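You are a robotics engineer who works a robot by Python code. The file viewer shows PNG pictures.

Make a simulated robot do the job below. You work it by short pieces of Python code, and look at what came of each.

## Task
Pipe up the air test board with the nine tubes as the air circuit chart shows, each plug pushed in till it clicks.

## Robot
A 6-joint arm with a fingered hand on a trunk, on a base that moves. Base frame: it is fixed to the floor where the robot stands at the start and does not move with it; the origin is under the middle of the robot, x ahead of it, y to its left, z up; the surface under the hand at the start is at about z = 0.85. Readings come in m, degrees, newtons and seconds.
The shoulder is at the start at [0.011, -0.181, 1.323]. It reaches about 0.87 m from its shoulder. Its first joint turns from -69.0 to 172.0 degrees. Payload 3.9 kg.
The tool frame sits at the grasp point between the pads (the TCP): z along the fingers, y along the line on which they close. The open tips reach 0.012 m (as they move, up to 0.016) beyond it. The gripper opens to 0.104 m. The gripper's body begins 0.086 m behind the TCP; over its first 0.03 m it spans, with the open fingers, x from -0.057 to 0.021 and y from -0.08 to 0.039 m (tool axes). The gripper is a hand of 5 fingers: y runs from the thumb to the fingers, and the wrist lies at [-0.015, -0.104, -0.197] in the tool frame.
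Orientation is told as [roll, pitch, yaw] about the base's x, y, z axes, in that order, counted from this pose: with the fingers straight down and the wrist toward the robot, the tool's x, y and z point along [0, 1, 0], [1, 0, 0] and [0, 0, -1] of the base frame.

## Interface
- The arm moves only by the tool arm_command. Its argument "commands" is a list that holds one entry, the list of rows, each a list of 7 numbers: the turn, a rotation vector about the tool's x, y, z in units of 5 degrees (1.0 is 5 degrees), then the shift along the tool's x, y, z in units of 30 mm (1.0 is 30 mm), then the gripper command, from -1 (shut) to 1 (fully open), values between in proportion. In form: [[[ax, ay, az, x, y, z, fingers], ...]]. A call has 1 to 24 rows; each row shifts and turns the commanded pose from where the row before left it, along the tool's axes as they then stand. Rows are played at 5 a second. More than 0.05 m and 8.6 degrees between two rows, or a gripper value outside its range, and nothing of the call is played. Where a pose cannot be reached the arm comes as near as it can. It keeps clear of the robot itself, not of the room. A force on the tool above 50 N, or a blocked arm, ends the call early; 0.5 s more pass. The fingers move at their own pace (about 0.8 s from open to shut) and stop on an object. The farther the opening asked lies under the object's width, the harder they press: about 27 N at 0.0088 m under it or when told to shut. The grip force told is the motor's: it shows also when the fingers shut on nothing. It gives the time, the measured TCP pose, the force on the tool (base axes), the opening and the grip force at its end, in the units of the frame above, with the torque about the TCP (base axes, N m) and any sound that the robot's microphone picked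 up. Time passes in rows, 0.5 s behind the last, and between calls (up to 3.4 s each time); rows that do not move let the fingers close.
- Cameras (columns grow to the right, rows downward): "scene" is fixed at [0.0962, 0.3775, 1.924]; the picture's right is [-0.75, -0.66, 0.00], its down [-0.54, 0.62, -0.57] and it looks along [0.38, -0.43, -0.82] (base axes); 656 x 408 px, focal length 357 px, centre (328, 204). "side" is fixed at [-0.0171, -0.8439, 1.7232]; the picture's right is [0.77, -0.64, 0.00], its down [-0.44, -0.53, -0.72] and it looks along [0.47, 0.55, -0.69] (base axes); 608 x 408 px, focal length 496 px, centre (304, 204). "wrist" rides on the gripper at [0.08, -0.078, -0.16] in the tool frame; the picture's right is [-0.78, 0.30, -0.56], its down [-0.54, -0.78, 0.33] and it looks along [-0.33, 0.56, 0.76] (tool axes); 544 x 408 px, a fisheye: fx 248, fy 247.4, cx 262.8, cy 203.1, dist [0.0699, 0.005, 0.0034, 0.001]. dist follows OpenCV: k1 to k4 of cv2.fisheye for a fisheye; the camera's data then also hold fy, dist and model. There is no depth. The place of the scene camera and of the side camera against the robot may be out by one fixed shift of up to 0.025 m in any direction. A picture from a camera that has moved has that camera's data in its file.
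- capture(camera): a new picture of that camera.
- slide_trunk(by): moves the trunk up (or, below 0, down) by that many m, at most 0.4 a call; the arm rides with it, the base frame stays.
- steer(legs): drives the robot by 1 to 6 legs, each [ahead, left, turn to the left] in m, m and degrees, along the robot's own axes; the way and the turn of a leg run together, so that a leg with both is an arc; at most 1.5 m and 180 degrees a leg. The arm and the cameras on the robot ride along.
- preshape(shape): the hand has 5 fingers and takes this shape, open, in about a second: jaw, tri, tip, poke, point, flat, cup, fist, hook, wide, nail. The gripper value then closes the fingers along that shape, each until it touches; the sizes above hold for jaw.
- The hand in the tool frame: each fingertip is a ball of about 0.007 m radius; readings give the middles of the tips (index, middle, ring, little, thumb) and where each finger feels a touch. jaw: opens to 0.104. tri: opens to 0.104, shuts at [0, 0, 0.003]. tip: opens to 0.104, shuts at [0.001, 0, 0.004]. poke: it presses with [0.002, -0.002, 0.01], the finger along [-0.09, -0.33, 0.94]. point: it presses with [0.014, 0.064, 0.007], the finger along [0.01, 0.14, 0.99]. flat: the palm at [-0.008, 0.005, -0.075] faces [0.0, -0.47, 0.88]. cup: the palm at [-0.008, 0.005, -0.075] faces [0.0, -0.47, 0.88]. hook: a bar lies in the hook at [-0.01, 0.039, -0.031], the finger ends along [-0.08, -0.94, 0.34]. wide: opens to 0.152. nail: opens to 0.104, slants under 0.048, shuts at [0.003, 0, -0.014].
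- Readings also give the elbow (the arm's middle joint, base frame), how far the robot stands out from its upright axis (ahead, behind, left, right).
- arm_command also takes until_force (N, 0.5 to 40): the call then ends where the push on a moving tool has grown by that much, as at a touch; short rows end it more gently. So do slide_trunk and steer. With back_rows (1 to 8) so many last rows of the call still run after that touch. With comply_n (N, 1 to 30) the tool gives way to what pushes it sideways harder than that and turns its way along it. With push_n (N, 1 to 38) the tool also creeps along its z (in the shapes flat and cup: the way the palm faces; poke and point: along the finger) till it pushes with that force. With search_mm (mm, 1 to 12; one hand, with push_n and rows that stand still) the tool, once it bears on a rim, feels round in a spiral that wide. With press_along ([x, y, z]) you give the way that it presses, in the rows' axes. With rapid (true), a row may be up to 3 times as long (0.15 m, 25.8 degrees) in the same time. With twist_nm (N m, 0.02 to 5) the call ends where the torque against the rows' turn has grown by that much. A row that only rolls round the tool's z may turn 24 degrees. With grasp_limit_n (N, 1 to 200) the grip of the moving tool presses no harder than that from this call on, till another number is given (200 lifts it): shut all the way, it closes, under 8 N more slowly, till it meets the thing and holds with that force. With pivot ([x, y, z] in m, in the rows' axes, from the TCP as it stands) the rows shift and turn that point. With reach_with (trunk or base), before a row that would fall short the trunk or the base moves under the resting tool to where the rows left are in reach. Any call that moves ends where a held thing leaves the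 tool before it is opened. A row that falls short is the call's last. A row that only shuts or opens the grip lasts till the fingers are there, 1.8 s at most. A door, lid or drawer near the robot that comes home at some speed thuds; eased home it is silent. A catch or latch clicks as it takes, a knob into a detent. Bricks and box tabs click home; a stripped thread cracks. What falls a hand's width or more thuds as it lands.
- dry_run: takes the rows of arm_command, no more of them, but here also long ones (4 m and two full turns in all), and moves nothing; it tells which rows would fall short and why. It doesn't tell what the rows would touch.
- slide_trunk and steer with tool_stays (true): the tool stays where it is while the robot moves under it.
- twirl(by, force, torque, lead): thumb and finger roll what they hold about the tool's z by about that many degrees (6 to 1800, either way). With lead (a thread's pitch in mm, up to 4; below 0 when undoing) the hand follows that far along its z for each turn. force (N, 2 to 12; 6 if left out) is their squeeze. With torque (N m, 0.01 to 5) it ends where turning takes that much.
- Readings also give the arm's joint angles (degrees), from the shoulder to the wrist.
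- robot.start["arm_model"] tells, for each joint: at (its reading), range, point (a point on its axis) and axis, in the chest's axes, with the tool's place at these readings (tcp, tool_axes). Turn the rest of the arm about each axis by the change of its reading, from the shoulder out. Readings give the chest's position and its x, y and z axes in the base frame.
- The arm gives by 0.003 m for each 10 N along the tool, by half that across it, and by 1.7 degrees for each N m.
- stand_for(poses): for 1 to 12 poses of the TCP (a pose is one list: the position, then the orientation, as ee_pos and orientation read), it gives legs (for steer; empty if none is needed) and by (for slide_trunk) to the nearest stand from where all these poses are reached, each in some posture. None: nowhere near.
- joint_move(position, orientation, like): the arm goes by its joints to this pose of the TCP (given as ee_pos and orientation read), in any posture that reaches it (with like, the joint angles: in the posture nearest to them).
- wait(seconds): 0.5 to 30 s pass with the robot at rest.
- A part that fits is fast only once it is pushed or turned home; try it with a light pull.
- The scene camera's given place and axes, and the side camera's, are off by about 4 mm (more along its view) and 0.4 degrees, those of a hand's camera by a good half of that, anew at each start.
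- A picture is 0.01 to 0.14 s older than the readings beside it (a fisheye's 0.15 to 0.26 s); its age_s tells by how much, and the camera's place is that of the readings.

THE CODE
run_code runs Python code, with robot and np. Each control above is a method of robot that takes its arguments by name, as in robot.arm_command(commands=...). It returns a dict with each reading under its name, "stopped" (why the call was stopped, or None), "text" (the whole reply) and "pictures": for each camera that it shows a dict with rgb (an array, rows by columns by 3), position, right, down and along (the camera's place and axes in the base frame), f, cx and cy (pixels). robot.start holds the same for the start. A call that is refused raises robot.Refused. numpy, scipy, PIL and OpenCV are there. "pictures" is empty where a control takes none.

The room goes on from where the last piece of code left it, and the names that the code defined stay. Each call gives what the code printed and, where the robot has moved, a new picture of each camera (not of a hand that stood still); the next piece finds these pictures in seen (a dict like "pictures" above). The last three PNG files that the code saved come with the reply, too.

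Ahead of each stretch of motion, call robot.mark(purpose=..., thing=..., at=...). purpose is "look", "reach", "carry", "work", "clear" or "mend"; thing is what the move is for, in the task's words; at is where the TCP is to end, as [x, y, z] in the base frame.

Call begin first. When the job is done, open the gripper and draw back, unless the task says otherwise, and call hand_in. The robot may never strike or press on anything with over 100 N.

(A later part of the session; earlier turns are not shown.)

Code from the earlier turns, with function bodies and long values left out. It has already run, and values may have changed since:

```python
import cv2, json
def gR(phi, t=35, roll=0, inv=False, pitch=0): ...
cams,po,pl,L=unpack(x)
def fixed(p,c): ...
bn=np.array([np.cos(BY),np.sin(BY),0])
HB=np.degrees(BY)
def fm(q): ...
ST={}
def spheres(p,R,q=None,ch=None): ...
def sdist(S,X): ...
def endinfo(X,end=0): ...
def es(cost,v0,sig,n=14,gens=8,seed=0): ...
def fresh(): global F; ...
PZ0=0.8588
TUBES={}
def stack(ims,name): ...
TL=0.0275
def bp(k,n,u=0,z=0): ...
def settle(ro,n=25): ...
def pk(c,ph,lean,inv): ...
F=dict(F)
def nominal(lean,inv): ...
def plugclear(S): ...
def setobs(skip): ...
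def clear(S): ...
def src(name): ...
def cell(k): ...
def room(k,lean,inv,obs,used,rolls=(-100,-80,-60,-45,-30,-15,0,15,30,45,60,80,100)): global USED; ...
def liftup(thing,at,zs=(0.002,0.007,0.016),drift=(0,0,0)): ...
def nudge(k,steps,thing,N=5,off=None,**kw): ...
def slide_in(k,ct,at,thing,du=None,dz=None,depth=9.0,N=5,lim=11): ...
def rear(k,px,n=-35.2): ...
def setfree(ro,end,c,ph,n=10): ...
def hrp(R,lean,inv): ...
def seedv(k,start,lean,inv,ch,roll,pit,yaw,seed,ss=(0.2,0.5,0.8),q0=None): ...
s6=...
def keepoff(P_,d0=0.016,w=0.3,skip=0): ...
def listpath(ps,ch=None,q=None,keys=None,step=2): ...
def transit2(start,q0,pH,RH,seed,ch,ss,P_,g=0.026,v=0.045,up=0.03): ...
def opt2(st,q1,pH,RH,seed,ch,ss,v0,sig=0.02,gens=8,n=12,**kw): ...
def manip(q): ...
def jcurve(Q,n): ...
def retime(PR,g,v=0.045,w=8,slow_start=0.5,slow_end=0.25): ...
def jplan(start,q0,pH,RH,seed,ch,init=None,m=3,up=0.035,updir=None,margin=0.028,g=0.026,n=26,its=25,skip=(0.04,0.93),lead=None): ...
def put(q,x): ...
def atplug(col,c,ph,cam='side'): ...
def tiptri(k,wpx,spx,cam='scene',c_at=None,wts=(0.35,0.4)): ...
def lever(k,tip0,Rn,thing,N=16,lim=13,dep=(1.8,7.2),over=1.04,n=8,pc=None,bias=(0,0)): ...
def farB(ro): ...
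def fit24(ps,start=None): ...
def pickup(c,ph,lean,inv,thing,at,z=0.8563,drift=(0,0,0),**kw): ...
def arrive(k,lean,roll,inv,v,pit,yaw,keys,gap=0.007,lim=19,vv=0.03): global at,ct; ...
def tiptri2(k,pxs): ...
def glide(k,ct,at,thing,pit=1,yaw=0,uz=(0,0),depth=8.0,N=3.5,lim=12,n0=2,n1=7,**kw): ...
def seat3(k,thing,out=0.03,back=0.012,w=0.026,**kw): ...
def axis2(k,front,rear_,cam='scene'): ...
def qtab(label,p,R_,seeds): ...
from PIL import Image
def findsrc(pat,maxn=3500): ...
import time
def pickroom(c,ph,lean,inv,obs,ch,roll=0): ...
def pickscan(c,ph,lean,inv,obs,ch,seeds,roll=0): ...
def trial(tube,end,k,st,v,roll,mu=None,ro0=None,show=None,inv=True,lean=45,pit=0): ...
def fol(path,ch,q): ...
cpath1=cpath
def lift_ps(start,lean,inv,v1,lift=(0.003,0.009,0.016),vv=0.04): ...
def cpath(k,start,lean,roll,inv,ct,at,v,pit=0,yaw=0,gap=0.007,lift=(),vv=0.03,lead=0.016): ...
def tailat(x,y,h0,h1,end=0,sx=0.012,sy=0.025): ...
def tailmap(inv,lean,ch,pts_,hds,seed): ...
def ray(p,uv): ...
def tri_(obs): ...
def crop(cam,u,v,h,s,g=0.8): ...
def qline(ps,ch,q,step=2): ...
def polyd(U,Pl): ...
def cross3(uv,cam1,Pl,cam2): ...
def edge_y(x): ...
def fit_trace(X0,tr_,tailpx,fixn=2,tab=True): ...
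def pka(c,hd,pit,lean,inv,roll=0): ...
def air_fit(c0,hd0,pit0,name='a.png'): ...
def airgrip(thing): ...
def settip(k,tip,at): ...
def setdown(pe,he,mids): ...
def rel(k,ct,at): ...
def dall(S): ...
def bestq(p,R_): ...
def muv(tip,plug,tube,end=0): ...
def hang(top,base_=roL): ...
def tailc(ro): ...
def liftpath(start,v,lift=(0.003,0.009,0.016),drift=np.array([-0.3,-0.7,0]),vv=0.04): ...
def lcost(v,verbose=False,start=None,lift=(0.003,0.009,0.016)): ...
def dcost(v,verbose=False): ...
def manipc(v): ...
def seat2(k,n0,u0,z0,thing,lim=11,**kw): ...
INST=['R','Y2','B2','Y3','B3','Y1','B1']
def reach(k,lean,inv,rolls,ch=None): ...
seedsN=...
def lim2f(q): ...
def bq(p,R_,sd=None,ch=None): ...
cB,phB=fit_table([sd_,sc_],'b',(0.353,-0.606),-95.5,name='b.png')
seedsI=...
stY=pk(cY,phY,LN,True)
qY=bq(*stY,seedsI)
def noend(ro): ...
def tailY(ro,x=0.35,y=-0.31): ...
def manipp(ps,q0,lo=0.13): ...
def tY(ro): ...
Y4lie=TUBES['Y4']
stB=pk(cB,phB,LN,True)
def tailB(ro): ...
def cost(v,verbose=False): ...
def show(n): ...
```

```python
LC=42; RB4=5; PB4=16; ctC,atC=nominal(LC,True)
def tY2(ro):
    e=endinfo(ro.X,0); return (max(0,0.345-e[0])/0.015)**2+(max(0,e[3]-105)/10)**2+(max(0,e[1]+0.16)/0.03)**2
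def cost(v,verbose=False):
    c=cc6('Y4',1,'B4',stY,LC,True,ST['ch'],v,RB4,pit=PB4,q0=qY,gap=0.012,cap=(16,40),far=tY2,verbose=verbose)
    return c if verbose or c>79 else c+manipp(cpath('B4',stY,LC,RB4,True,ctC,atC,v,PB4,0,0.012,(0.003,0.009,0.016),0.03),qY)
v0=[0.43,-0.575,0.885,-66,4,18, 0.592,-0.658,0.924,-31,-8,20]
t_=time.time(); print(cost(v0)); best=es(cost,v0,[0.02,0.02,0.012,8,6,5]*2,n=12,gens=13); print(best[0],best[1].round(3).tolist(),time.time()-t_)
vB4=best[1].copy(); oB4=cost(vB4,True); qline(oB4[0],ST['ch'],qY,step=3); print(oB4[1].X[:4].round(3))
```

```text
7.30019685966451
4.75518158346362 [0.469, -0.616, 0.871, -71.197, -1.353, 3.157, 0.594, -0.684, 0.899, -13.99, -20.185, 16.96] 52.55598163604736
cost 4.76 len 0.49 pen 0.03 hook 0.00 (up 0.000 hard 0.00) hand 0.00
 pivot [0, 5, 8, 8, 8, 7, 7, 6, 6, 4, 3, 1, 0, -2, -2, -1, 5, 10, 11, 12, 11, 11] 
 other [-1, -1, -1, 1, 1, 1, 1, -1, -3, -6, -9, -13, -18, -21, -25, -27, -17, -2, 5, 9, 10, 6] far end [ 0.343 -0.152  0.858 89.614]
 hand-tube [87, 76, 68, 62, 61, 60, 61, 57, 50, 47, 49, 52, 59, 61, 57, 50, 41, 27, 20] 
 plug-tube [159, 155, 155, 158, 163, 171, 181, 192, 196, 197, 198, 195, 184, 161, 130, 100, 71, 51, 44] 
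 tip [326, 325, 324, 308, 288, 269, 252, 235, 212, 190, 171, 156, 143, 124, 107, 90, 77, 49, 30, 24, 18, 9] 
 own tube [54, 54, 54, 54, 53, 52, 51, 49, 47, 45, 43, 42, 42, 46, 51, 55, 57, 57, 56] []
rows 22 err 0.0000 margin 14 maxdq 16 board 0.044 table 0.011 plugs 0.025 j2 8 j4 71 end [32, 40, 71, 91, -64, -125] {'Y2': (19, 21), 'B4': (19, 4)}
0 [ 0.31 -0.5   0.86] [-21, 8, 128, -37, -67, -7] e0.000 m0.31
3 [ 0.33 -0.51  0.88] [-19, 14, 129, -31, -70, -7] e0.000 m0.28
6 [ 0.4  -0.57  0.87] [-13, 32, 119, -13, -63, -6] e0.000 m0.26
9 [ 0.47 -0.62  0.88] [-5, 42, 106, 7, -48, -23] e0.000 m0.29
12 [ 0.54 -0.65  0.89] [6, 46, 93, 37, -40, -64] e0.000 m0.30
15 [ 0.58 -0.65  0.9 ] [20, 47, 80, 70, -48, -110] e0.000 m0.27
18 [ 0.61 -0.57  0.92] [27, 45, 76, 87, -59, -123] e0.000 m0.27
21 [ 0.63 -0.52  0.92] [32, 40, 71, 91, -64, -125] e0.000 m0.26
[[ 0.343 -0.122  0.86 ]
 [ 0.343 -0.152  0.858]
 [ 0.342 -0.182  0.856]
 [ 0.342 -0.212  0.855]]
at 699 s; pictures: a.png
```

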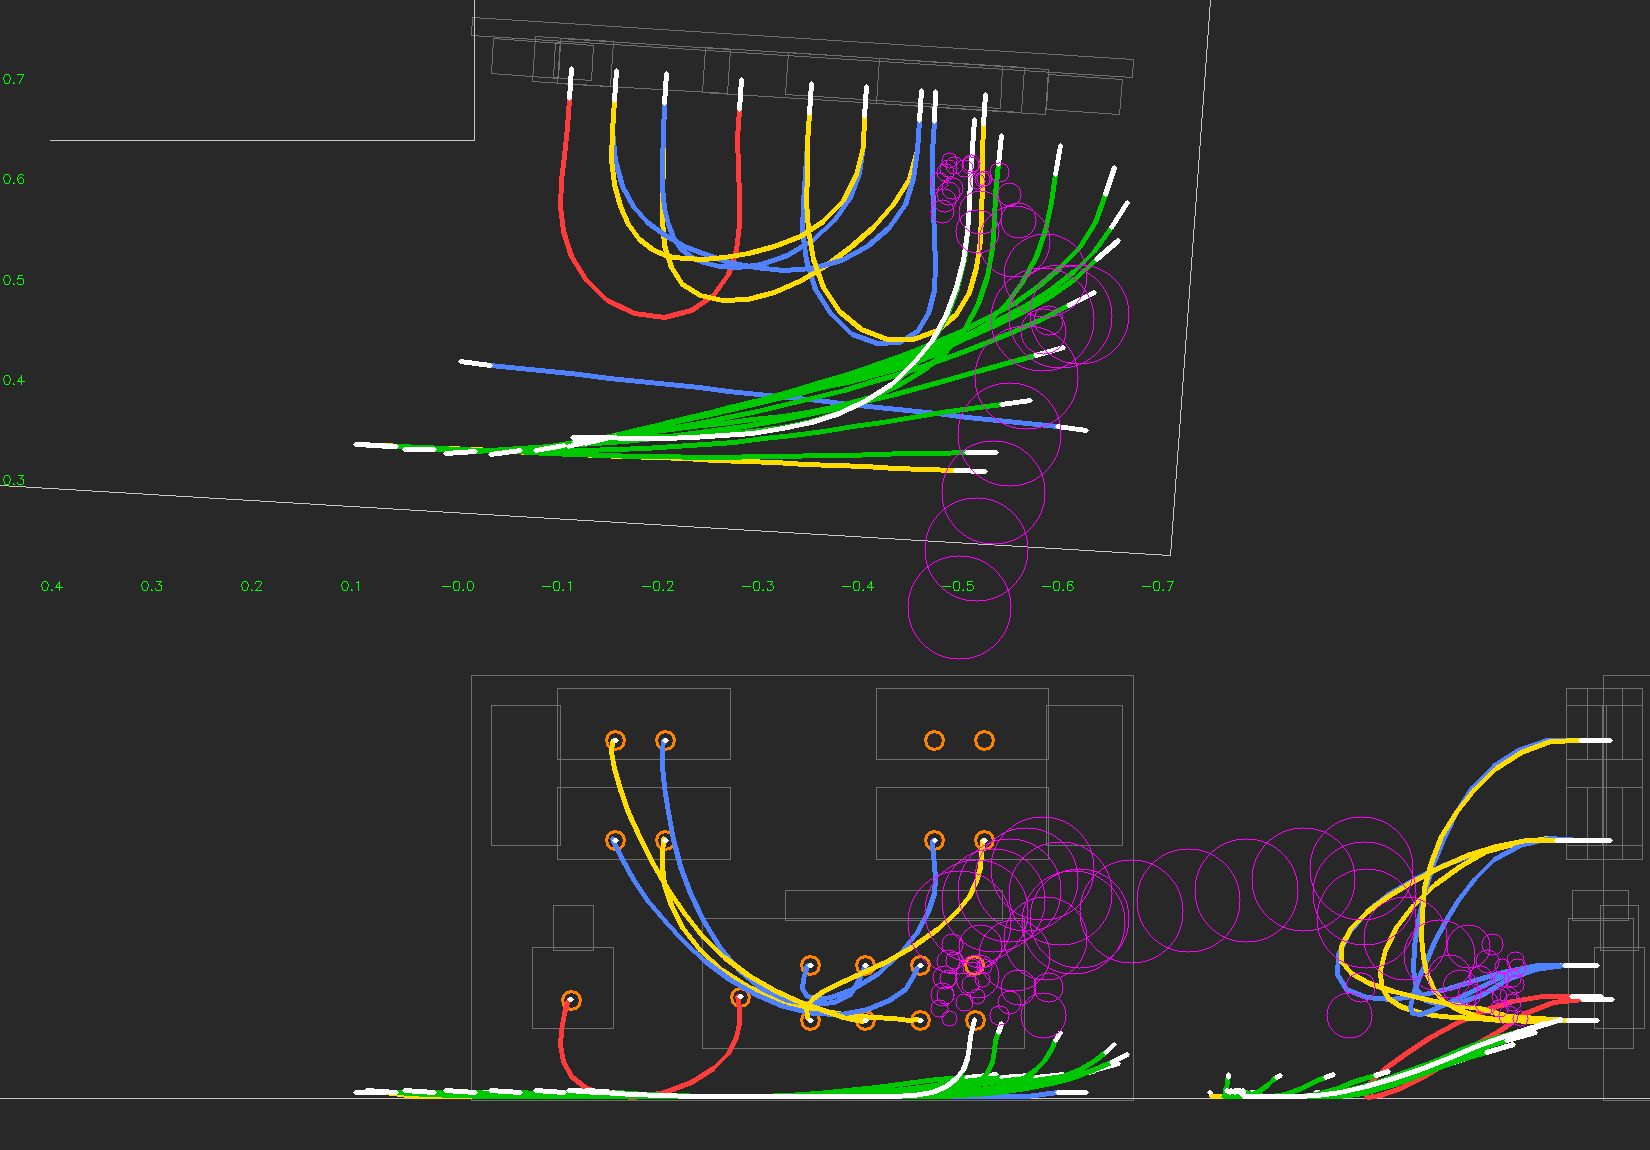

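```python
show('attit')
obs={n:TUBES[n].X for n in INST}
for le in (36,42,47): room('B4',le,True,obs,[],rolls=(-30,-20,-10,-5,0,5,10,15,20,30))
for rl in (-10,-5,0,5,10):
  for le,pit in ((42,16),(42,8),(42,0),(36,0)):
    R_=gR(HB,le,rl,True,pitch=pit); p=po['B4']+bn*0.005-R_@(ctC+nominal(le,True)[1]*TL); q=bq(p,R_,[put(ST['q'],np.array([32,40,71,91,-64,-125.]))])
    S=spheres(p,R_,q,ST['ch']); d={n:int(sdist(S,X)*1000) for n,X in obs.items()}
    print(rl,le,pit,fm(q),'tab %d'%(clear(S)[1]*1000),'plug %d'%(plugclear(S)*1000),{n:v for n,v in d.items() if v<40})
```

```text
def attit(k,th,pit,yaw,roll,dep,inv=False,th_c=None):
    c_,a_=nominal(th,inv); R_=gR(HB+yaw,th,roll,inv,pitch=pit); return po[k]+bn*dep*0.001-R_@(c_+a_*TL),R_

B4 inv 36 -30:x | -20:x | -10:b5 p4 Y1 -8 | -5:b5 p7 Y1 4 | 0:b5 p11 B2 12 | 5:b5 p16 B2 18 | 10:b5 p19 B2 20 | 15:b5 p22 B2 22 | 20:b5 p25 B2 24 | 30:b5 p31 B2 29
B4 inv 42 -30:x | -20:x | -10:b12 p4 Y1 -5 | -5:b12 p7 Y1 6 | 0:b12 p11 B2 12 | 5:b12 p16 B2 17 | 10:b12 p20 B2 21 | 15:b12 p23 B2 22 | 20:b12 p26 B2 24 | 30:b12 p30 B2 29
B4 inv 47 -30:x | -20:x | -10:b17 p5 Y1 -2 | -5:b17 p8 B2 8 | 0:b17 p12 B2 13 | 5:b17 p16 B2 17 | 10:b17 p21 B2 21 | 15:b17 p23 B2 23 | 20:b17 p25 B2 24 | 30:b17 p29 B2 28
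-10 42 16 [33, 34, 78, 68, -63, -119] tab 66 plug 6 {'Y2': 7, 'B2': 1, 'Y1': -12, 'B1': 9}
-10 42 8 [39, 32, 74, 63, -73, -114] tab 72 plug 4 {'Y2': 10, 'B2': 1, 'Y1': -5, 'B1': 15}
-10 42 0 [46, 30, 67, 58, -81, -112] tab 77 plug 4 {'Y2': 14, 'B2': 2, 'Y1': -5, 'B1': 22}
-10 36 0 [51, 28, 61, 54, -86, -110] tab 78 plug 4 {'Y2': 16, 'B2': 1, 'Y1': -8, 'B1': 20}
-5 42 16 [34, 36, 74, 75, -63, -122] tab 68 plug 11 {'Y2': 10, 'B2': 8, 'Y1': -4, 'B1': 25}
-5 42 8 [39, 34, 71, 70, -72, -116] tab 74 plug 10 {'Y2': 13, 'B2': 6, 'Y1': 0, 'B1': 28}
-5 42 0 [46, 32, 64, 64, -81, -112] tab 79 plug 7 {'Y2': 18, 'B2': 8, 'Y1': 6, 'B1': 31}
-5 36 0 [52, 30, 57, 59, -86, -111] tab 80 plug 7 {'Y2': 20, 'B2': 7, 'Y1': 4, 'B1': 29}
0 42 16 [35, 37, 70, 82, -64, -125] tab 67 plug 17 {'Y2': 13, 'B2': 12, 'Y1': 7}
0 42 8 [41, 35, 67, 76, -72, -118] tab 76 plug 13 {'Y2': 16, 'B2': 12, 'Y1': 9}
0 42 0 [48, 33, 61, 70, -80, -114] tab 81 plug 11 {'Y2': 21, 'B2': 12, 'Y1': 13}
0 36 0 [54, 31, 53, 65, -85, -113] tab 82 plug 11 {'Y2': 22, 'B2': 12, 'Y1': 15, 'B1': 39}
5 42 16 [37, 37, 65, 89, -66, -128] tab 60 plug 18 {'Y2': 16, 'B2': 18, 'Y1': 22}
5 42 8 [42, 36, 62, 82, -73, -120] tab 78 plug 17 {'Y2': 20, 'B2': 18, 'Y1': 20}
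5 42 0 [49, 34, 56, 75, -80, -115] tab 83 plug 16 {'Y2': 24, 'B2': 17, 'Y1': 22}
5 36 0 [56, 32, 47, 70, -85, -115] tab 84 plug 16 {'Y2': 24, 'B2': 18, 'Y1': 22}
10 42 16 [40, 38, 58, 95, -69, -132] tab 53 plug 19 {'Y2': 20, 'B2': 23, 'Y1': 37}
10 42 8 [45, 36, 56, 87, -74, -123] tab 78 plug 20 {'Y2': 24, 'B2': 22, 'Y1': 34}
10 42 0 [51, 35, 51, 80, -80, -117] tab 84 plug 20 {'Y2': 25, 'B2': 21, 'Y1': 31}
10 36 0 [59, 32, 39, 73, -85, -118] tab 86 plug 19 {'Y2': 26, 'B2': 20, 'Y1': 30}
at 699 s; pictures: none, as the robot has not moved
```

```python
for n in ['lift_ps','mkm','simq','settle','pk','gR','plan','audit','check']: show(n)
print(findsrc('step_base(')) 
roB4=oB4[1].copy(); roB4.hold(1,bp('B4',-13.9),bn); setobs('Y4'); settle(roB4,15); print(endinfo(roB4.X,0).round(3))
for dy in (0,0.04,0.08,0.12,0.16):
  for dx in (0,-0.05):
    ch2=ST['ch']+[dx,dy,0]; o=[]
    for le in (30,34,42):
        p,R_=pk(endinfo(roB4.X,0)[:2],90,le,False); q=bq(p,R_,seedsN,ch2); o.append('--' if q is None else '%s m%.2f'%(fm(q),manip(q)))
    print(dy,dx,' | '.join(o))
for dy in (-0.08,-0.04,0,0.04,0.08,0.12):
    print(dy,end=' '); reach('SD',32,False,(60,70,80,90),ST['ch']+[0,dy,0])
```

```text
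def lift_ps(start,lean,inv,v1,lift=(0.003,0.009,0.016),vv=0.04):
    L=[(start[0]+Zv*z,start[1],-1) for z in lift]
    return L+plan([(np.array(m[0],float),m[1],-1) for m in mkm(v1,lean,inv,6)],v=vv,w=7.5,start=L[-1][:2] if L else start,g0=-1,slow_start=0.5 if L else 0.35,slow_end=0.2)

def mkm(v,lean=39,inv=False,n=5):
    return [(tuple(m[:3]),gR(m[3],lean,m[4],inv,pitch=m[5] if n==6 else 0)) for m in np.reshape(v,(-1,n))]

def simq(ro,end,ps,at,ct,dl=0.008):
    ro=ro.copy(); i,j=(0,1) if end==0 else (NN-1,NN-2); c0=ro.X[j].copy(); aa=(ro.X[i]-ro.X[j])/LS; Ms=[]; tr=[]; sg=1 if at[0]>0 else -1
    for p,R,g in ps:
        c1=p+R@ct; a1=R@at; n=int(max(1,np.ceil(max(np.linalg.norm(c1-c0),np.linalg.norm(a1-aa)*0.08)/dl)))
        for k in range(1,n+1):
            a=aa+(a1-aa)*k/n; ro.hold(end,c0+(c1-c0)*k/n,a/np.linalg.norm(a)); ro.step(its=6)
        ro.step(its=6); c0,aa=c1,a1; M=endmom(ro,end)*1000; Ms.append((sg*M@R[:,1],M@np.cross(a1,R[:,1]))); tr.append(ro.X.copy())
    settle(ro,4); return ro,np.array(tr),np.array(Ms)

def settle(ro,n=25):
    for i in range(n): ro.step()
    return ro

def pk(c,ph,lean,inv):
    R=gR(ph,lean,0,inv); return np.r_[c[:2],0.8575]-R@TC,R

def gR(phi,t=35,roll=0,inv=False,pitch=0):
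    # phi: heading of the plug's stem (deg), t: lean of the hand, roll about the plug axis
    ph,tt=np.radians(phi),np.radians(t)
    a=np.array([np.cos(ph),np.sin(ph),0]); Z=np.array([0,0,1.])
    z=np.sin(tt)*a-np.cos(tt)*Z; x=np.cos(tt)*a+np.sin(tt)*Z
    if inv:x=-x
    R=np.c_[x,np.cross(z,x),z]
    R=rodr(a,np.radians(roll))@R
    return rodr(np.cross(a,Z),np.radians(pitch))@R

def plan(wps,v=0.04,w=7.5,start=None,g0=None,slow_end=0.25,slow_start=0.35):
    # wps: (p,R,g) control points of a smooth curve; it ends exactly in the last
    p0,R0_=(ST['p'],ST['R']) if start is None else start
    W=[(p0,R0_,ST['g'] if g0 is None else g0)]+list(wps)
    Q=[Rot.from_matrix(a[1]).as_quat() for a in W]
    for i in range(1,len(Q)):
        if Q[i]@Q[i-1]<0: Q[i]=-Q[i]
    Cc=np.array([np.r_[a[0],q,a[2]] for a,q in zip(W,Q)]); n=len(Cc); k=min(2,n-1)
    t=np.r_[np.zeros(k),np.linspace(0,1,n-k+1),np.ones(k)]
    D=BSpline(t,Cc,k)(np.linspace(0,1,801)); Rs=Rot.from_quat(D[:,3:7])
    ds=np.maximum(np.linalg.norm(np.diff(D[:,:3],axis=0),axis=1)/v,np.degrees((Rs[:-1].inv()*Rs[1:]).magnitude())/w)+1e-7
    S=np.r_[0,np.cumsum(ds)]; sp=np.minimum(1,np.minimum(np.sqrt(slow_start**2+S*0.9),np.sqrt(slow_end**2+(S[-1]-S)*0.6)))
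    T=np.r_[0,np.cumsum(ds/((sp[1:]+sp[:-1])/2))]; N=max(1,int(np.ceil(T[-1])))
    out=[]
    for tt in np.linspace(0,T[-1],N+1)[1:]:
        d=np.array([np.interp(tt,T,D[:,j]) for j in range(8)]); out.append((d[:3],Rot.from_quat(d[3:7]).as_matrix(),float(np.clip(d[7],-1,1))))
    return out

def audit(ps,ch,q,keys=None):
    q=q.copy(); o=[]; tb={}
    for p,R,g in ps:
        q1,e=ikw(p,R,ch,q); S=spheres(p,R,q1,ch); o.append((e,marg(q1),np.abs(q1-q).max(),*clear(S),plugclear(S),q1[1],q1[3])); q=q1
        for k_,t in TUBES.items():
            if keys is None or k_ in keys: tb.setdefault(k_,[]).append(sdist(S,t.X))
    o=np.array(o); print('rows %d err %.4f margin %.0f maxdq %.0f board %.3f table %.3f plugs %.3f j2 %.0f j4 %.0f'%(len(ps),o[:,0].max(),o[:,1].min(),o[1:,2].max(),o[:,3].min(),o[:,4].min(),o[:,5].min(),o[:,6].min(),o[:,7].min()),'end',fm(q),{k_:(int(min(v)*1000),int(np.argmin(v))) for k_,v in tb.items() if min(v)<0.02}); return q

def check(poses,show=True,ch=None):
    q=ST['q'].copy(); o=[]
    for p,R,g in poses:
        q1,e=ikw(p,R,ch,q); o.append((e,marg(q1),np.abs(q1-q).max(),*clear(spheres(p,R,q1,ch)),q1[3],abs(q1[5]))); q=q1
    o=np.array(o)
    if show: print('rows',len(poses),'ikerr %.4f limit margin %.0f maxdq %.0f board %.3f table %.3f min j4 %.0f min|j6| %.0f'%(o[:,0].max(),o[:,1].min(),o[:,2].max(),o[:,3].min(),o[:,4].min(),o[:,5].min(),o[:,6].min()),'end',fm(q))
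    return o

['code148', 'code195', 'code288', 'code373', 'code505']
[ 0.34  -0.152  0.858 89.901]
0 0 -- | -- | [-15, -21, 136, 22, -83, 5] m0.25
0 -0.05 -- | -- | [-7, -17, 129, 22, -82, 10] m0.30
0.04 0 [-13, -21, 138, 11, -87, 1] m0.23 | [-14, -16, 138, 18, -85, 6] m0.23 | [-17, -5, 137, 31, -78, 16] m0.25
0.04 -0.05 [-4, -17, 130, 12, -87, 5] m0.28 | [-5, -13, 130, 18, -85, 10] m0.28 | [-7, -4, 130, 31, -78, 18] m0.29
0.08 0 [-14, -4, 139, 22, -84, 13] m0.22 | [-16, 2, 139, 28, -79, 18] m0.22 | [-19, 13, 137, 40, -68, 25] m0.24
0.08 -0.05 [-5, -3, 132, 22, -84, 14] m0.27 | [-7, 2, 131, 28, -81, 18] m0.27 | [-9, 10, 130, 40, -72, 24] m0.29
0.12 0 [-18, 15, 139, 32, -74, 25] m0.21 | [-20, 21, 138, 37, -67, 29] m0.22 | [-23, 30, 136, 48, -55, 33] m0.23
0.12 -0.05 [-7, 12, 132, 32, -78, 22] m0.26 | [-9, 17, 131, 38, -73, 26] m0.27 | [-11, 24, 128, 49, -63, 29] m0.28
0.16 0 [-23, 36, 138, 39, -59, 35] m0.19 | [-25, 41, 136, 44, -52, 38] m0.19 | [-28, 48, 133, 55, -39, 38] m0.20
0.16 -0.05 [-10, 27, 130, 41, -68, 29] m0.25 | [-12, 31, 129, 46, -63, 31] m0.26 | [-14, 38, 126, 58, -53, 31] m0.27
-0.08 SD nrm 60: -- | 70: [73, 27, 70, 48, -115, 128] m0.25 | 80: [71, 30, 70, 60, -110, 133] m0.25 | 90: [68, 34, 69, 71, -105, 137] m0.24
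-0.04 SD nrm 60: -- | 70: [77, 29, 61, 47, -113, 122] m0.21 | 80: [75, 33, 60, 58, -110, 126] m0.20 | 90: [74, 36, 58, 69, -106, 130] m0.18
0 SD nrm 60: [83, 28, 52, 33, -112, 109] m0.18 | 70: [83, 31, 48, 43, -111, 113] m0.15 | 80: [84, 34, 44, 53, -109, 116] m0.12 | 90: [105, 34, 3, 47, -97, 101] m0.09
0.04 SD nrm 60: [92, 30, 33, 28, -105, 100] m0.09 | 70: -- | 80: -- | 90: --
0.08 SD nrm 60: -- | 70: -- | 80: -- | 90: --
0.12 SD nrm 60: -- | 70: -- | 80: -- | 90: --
at 699 s; pictures: none, as the robot has not moved
```

```python
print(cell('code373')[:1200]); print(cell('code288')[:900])
s7=s6.replace("def cc6(tube,end,k,start,lean,inv,ch,v,roll,","def cc7(tube,end,k,start,lean,inv,ch,v,roll,sh=(0,0,0),na=1,")
s7=s7.replace("ps=cpath(k,start,lean,roll,inv,ct_,at_,v,pit,yaw,gap,lift,vv);","ps,chs,cut=path7(k,start,lean,roll,inv,ct_,at_,v,pit,yaw,gap,lift,vv,ch,sh,na);")
s7=s7.replace("        q1,e=ikw(p,R,ch,q); S=spheres(p,R,q1,ch);","        ch=chs[n_+nl]; q1,e=ikw(p,R,ch,q); S=spheres(p,R,q1,ch);")
s7=s7.replace("q=audit(ps,ch,qs,keys=[t for t in TUBES if t!=tube]);","qa=audit(ps[:cut[0]],chs[0],qs,keys=[t for t in TUBES if t!=tube]); q=audit(ps[cut[1]:],ch,qa,keys=[t for t in TUBES if t!=tube]); qline(ps[cut[1]:],ch,qa,3); print(cut);")
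exec(s7)
def path7(k,start,lean,roll,inv,ct_,at_,v,pit,yaw,gap,lift,vv,ch,sh,na):
    v=np.ravel(v); sh=np.array(sh,float); A=lift_ps(start,lean,inv,v[:6*na],lift,vv); n=max(1,int(np.ceil(np.linalg.norm(sh)/0.03)))
    B=[(A[-1][0]+sh*s,A[-1][1],-1) for s in np.linspace(0,1,n+1)[1:]]; C=cpath1(k,B[-1][:2],lean,roll,inv,ct_,at_,v[6*na:],pit,yaw,gap,(),vv,0.016)
    return A+B+C,[ch]*len(A)+[ch+sh*s for s in np.linspace(0,1,n+1)[1:]]+[ch+sh]*len(C),(len(A),len(A)+n)
ch1=ST['ch']+[0,0.10,0]; eT=endinfo(roB4.X,0); stT=pk(eT[:2],eT[3],34,False); qT=bq(*stT,seedsN,ch1); print(fm(qT))
bl=np.array([[cB[0],cB[1]+d,PZ0] for d in (-0.02,0,0.02)])
cost=lambda v,verbose=False: cc7('Y4',0,'SD',stT,30,False,ch1,v,80,sh=(0,-0.15,0),pit=6,q0=qT,gap=0.012,cap=(16,40),ro0=roB4,extra=keepoff(bl,0.02),verbose=verbose)
v0=[0.345,-0.21,0.97,88,15,35, 0.37,-0.47,1.15,55,55,50, 0.52,-0.55,1.26,10,78,20]
t_=time.time(); print(cost(v0)); best=es(cost,v0,[0.015,0.02,0.02,8,8,8]*3,n=12,gens=11); print(best[0],best[1].round(3).tolist(),time.time()-t_)
vSD=best[1].copy(); oSD=cost(vSD,True)
```

```text
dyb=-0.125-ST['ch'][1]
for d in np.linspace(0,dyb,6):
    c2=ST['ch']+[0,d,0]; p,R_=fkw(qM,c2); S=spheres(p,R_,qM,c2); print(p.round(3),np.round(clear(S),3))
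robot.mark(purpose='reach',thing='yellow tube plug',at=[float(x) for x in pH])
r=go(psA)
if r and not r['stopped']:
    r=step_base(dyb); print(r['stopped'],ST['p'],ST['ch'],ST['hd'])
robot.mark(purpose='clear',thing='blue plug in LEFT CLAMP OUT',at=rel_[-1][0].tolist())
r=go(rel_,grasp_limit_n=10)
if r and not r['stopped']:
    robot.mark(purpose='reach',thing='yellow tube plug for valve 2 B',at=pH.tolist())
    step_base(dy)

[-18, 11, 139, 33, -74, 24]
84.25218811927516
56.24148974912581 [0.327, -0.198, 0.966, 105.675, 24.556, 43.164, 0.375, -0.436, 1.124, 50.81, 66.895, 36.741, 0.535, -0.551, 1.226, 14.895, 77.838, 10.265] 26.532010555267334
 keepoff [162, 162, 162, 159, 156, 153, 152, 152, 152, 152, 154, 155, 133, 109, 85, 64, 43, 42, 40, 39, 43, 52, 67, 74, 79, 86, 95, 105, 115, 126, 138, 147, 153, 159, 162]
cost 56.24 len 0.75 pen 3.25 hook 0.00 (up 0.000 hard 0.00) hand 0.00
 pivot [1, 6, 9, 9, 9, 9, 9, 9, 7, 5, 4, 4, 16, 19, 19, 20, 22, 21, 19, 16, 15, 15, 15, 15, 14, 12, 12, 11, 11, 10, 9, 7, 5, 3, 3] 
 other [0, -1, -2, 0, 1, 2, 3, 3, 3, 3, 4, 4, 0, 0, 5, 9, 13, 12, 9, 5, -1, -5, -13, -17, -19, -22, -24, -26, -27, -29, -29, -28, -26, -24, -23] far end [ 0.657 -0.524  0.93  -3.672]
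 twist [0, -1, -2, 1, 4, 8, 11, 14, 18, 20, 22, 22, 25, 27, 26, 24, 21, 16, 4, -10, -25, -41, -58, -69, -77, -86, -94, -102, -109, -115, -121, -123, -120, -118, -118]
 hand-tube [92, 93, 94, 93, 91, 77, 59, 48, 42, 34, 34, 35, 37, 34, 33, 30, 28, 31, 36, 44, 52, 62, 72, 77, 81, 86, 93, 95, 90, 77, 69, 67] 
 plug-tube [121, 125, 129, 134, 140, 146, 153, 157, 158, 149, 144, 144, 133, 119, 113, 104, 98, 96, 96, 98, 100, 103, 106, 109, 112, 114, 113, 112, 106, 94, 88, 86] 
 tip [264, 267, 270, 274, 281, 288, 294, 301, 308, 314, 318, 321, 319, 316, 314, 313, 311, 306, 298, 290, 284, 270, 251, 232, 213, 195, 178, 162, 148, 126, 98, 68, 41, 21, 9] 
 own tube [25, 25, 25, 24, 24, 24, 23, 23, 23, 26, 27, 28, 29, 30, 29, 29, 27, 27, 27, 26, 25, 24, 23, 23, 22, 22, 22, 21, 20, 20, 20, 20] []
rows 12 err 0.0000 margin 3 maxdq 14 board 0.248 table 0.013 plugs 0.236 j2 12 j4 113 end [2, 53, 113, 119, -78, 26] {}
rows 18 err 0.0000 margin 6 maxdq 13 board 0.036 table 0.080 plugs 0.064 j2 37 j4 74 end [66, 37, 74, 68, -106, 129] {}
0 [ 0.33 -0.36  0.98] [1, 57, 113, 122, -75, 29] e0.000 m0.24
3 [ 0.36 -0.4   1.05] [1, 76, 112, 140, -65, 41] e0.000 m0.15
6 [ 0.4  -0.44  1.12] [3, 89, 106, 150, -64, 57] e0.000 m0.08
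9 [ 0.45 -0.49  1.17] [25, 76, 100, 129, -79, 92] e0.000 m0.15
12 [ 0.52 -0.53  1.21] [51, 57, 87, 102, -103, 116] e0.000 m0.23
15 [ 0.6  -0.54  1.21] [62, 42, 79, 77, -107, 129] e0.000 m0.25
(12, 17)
at 699 s; pictures: a.png
```

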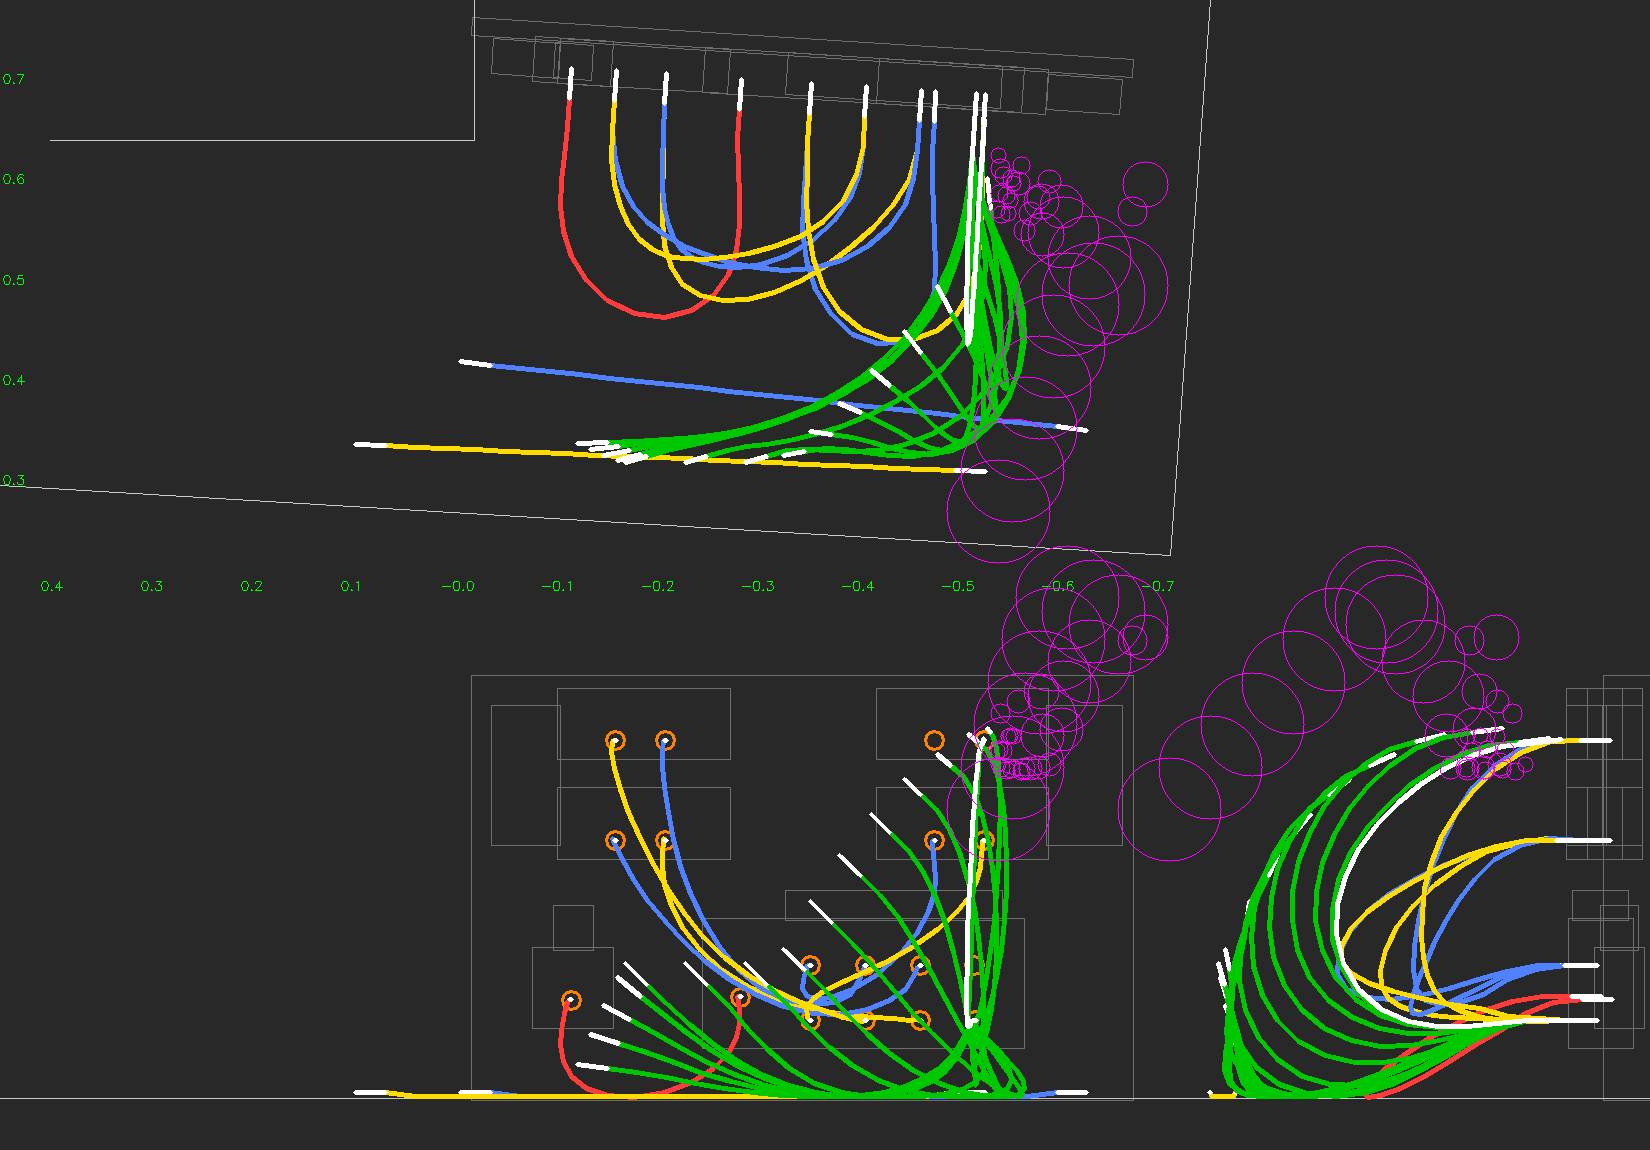

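```python
s7=s7.replace("(max(0,10-marg(q1))/4)**2","(max(0,7-marg(q1))/4)**2+(max(0,0.14-manip(q1))/0.02)**2"); exec(s7)
for dy in (-0.08,-0.05): reach('SD',30,False,(80,90,100,110,120,130),ST['ch']+[0,dy,0])
obs={n:TUBES[n].X for n in INST}; room('SD',30,False,obs,[],rolls=(70,80,90,100,110,120,130))
def mk(na,sh,roll,pit=5):
    return lambda v,verbose=False: cc7('Y4',0,'SD',stT,30,False,ch1,v,roll,sh=(0,sh,0),na=na,pit=pit,q0=qT,gap=0.012,cap=(16,42),ro0=roB4,extra=keepoff(bl,0.02),tw=0.05,verbose=verbose)
cost=mk(2,-0.15,90)
v0=[0.345,-0.20,0.95,85,25,25, 0.385,-0.30,1.10,60,65,25, 0.50,-0.52,1.21,20,85,12]
t_=time.time(); print(cost(v0)); best=es(cost,v0,[0.015,0.02,0.02,8,10,8]*3,n=12,gens=12); print(best[0],best[1].round(3).tolist(),time.time()-t_)
vSD=best[1].copy(); oSD=cost(vSD,True)
```

```text
SD nrm 80: [73, 30, 66, 60, -111, 131] m0.23 | 90: [70, 33, 65, 71, -106, 134] m0.22 | 100: [67, 36, 64, 82, -101, 137] m0.22 | 110: [64, 38, 63, 92, -96, 138] m0.21 | 120: [61, 39, 61, 102, -91, 139] m0.21 | 130: [57, 40, 60, 111, -86, 138] m0.21
SD nrm 80: [76, 32, 59, 58, -111, 125] m0.19 | 90: [74, 35, 57, 69, -107, 129] m0.18 | 100: [72, 37, 55, 80, -103, 131] m0.17 | 110: [69, 39, 53, 90, -99, 132] m0.16 | 120: [66, 40, 51, 100, -95, 133] m0.16 | 130: [63, 40, 50, 110, -91, 134] m0.16
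SD nrm 30 70:b21 p69 Y1 74 | 80:b21 p65 Y1 70 | 90:b21 p59 Y1 63 | 100:b22 p51 Y1 55 | 110:b22 p45 Y1 49 | 120:b22 p39 Y1 43 | 130:b22 p32 Y1 32
68.1444611914502
5.905857520749684 [0.341, -0.177, 0.9, 88.212, 26.149, 31.902, 0.365, -0.291, 1.081, 51.72, 87.581, 34.342, 0.496, -0.52, 1.15, 9.818, 94.66, 23.52] 79.84460759162903
 keepoff [162, 162, 162, 159, 154, 149, 145, 142, 140, 140, 141, 141, 146, 145, 142, 141, 126, 111, 95, 81, 69, 65, 64, 68, 76, 84, 94, 107, 120, 135, 150, 159, 163]
cost 5.91 len 0.73 pen 0.28 hook 0.00 (up 0.000 hard 0.00) hand 0.00
 pivot [1, 6, 9, 7, 5, 5, 6, 8, 9, 10, 9, 5, 1, -2, -4, -5, -2, 1, 2, 5, 7, 5, 4, 4, 4, 3, 2, 1, 0, 0, 0, -1, -1] 
 other [0, -1, -2, -1, 0, 0, -1, -2, -4, -7, -10, -16, -21, -24, -25, -25, -25, -25, -25, -24, -22, -23, -24, -23, -22, -22, -21, -21, -22, -23, -24, -24, -24] far end [ 0.657 -0.524  0.93  -3.672]
 twist [0, -1, -2, 2, 7, 12, 16, 19, 22, 22, 21, 19, 14, 11, 9, 8, 0, -9, -19, -31, -45, -49, -58, -68, -78, -86, -93, -99, -103, -105, -107, -107, -108]
 hand-tube [89, 87, 87, 87, 77, 67, 60, 56, 49, 47, 47, 49, 50, 50, 45, 39, 32, 31, 28, 25, 27, 30, 30, 33, 37, 43, 50, 56, 60, 61] 
 plug-tube [119, 120, 121, 123, 127, 134, 132, 124, 119, 120, 127, 134, 139, 148, 135, 119, 107, 99, 92, 83, 76, 70, 69, 71, 71, 73, 77, 81, 86, 86] 
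 tip [264, 267, 270, 271, 275, 279, 284, 289, 296, 301, 297, 294, 289, 283, 279, 278, 286, 286, 281, 270, 262, 245, 219, 192, 166, 143, 122, 102, 88, 67, 40, 21, 9] 
 own tube [24, 23, 23, 23, 23, 23, 23, 23, 20, 17, 16, 14, 14, 15, 16, 17, 18, 19, 18, 18, 19, 19, 19, 19, 19, 19, 18, 18, 18, 18] []
rows 16 err 0.0000 margin 3 maxdq 13 board 0.185 table 0.013 plugs 0.153 j2 12 j4 96 end [15, 65, 96, 139, -95, 72] {}
rows 12 err 0.0000 margin 13 maxdq 11 board 0.037 table 0.163 plugs 0.060 j2 40 j4 70 end [64, 40, 70, 78, -102, 132] {}
0 [ 0.38 -0.45  1.09] [15, 66, 95, 140, -93, 74] e0.000 m0.23
3 [ 0.45 -0.49  1.12] [19, 69, 92, 137, -82, 88] e0.000 m0.20
6 [ 0.52 -0.52  1.16] [31, 64, 90, 119, -79, 113] e0.000 m0.21
9 [ 0.6  -0.53  1.2 ] [55, 46, 79, 89, -97, 132] e0.000 m0.25
(16, 21)
at 699 s; pictures: a.png
```

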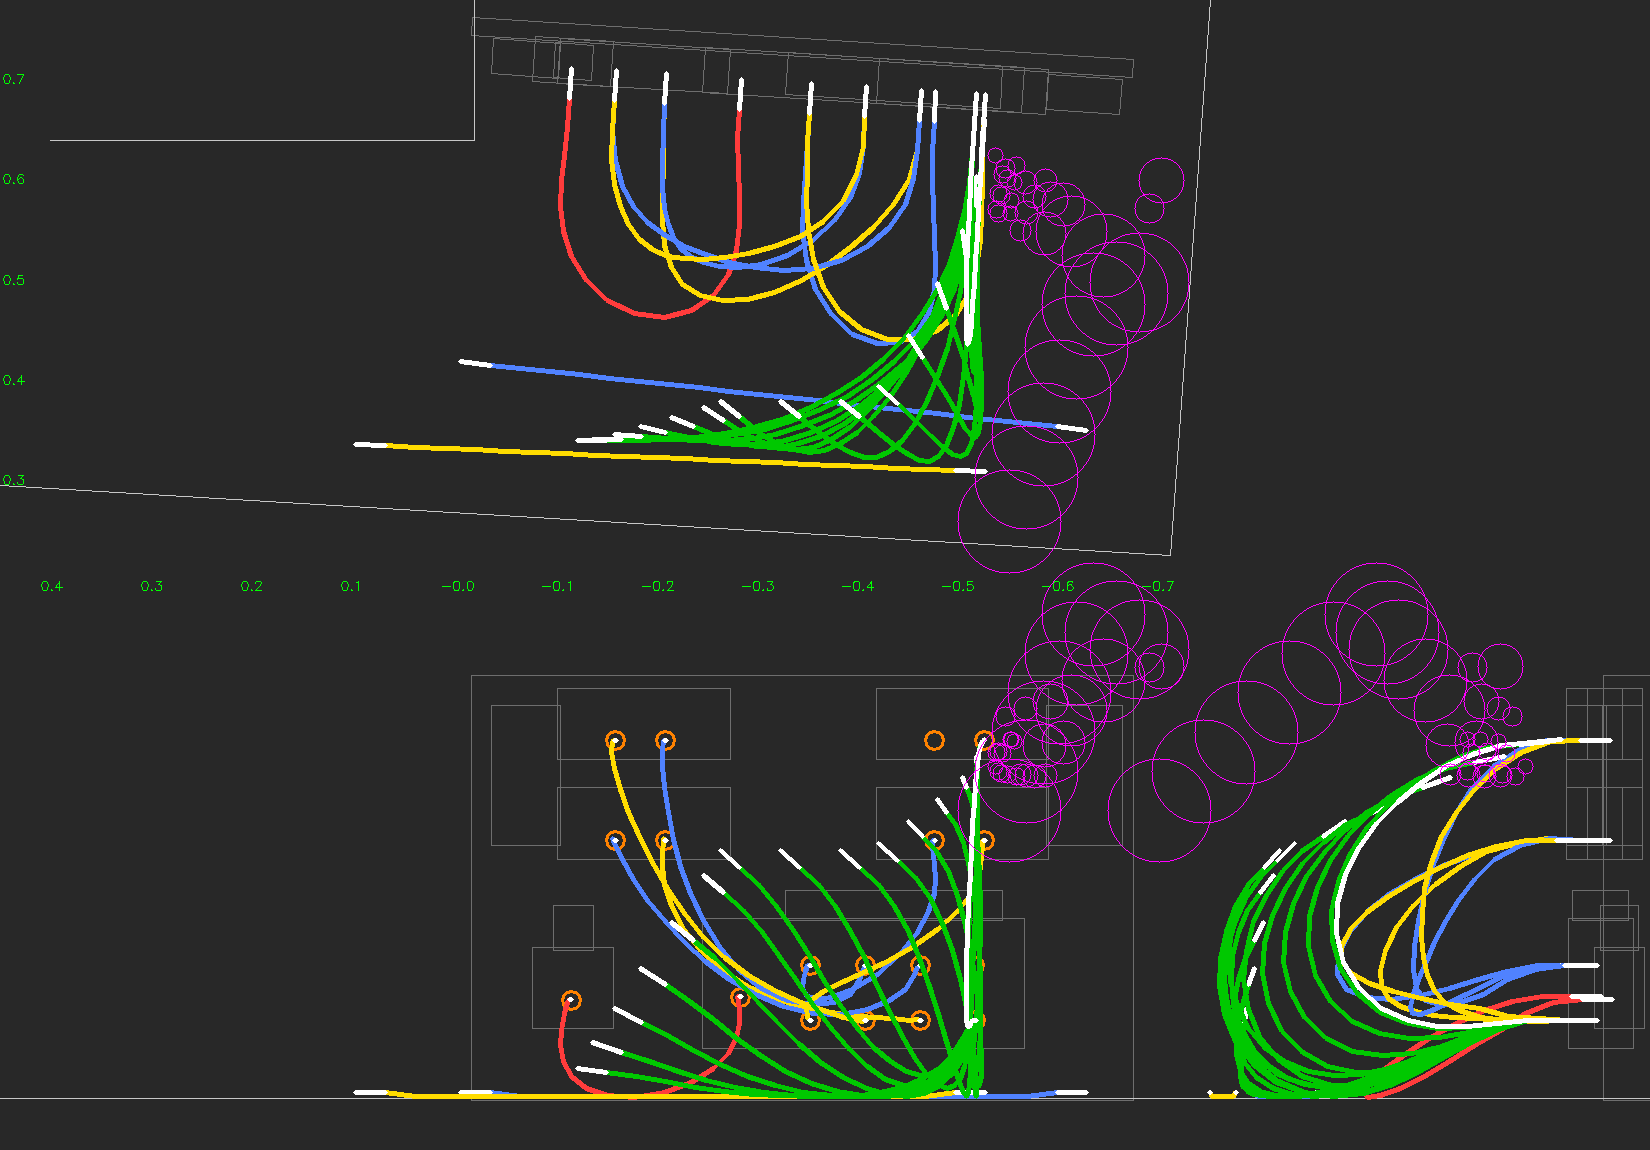

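```python
roSD=oSD[1].copy(); roSD.hold(0,bp('SD',-13.9),bn); setobs('Y4'); settle(roSD,15); TUBES['Y4']=roSD
ch2=ST['ch']+[0,-0.04,0]; qB2=bq(*stB,seedsI,ch2); print(fm(qB2))
def tailB2(ro):
    e=endinfo(ro.X,0)
    return (max(0,0.36-e[0],e[0]-0.40)/0.012)**2+(max(0,-0.40-e[1],e[1]+0.31)/0.03)**2+(max(0,72-e[3],e[3]-108)/10)**2+(max(0,e[2]-0.8590)/0.002)**2+(max(0,ro.X[4,2]-0.875)/0.008)**2
cost=lambda v,verbose=False: cc7('B4',1,'SU',stB,LC,True,ch2,v,-85,sh=(0,0,0),na=1,pit=12,q0=qB2,gap=0.012,cap=(16,40),far=tailB2,verbose=verbose)
s6b=s6.replace("(max(0,10-marg(q1))/4)**2","(max(0,7-marg(q1))/4)**2+(max(0,0.14-manip(q1))/0.02)**2"); exec(s6b)
cost=lambda v,verbose=False: cc6('B4',1,'SU',stB,LC,True,ch2,v,-85,pit=14,q0=qB2,gap=0.012,cap=(16,40),far=tailB2,verbose=verbose)
v0=[0.376,-0.69,0.959,-83.5,-16.6,26.6, 0.47,-0.73,1.177,-47.8,-54,44, 0.558,-0.53,1.262,-6.8,-81,35]
t_=time.time(); print(cost(v0)); best=es(cost,v0,[0.02,0.02,0.02,8,8,6]*3,n=12,gens=12); print(best[0],best[1].round(3).tolist(),time.time()-t_)
vSU=best[1].copy(); oSU=cost(vSU,True); qline(oSU[0],ch2,qB2,3); print(oSU[1].X[:10].round(3).tolist()); TUBES['Y4']=Y4lie
```

```text
[-14, 23, 119, -28, -72, 3]
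22.06294750220678
14.536239721168467 [0.371, -0.686, 0.954, -77.38, -26.176, 17.377, 0.386, -0.711, 1.138, -46.277, -56.507, 56.553, 0.547, -0.522, 1.25, 0.237, -84.745, 39.415] 78.09773468971252
cost 14.54 len 0.65 pen 0.58 hook 0.00 (up 0.002 hard 0.13) hand 0.08
 pivot [0, 5, 8, 9, 10, 9, 9, 7, 5, 2, 0, -3, -6, -6, -6, -5, -4, -3, -1, 0, 0, 3, 6, 8, 9, 9] 
 other [-2, -1, -1, -3, -6, -9, -12, -14, -15, -16, -16, -17, -19, -20, -21, -23, -24, -26, -27, -29, -30, -33, -34, -34, -34, -34] far end [ 0.389 -0.251  0.858 98.393]
 hand-tube [82, 77, 75, 74, 75, 76, 78, 81, 77, 70, 60, 48, 34, 23, 14, 9, 7, 11, 18, 29, 44, 55, 54] 
 plug-tube [158, 158, 160, 165, 170, 175, 179, 181, 178, 169, 156, 139, 121, 102, 83, 65, 49, 38, 30, 26, 29, 37, 39] 
 tip [309, 308, 307, 306, 306, 306, 308, 309, 296, 287, 279, 268, 254, 237, 219, 202, 184, 163, 144, 125, 105, 83, 60, 39, 21, 9] 
 own tube [54, 53, 52, 51, 50, 49, 47, 46, 45, 44, 43, 43, 43, 43, 43, 43, 43, 44, 44, 46, 46, 47, 47] [('B1', 12, [-0.01, -0.03, -0.0]), ('Y1', 10, [-0.09, -0.01, 0.03])]
rows 26 err 0.0000 margin 13 maxdq 11 board 0.026 table 0.011 plugs 0.054 j2 -10 j4 85 end [55, -10, 85, -45, -87, -137] {'Y4': (6, 19)}
0 [ 0.35 -0.6   0.86] [-14, 23, 119, -27, -72, 3] e0.000 m0.31
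3 [ 0.36 -0.62  0.89] [-12, 28, 122, -22, -78, -2] e0.000 m0.26
6 [ 0.37 -0.67  0.96] [-5, 39, 121, -15, -87, -22] e0.000 m0.20
9 [ 0.38 -0.7   1.04] [-2, 43, 121, -23, -87, -40] e0.000 m0.18
12 [ 0.4  -0.69  1.12] [2, 41, 122, -33, -80, -58] e0.000 m0.19
15 [ 0.45 -0.64  1.18] [16, 26, 123, -35, -74, -89] e0.000 m0.28
18 [ 0.5  -0.58  1.22] [30, 8, 121, -35, -74, -118] e0.000 m0.37
21 [ 0.56 -0.52  1.23] [43, -6, 111, -39, -80, -137] e0.000 m0.41
24 [ 0.62 -0.48  1.2 ] [53, -10, 89, -45, -87, -138] e0.000 m0.45
[[0.385, -0.221, 0.855], [0.389, -0.251, 0.858], [0.394, -0.28, 0.861], [0.398, -0.31, 0.865], [0.403, -0.338, 0.872], [0.409, -0.366, 0.882], [0.415, -0.391, 0.897], [0.423, -0.414, 0.915], [0.43, -0.434, 0.936], [0.439, -0.45, 0.959]]
at 699 s; pictures: a.png
```

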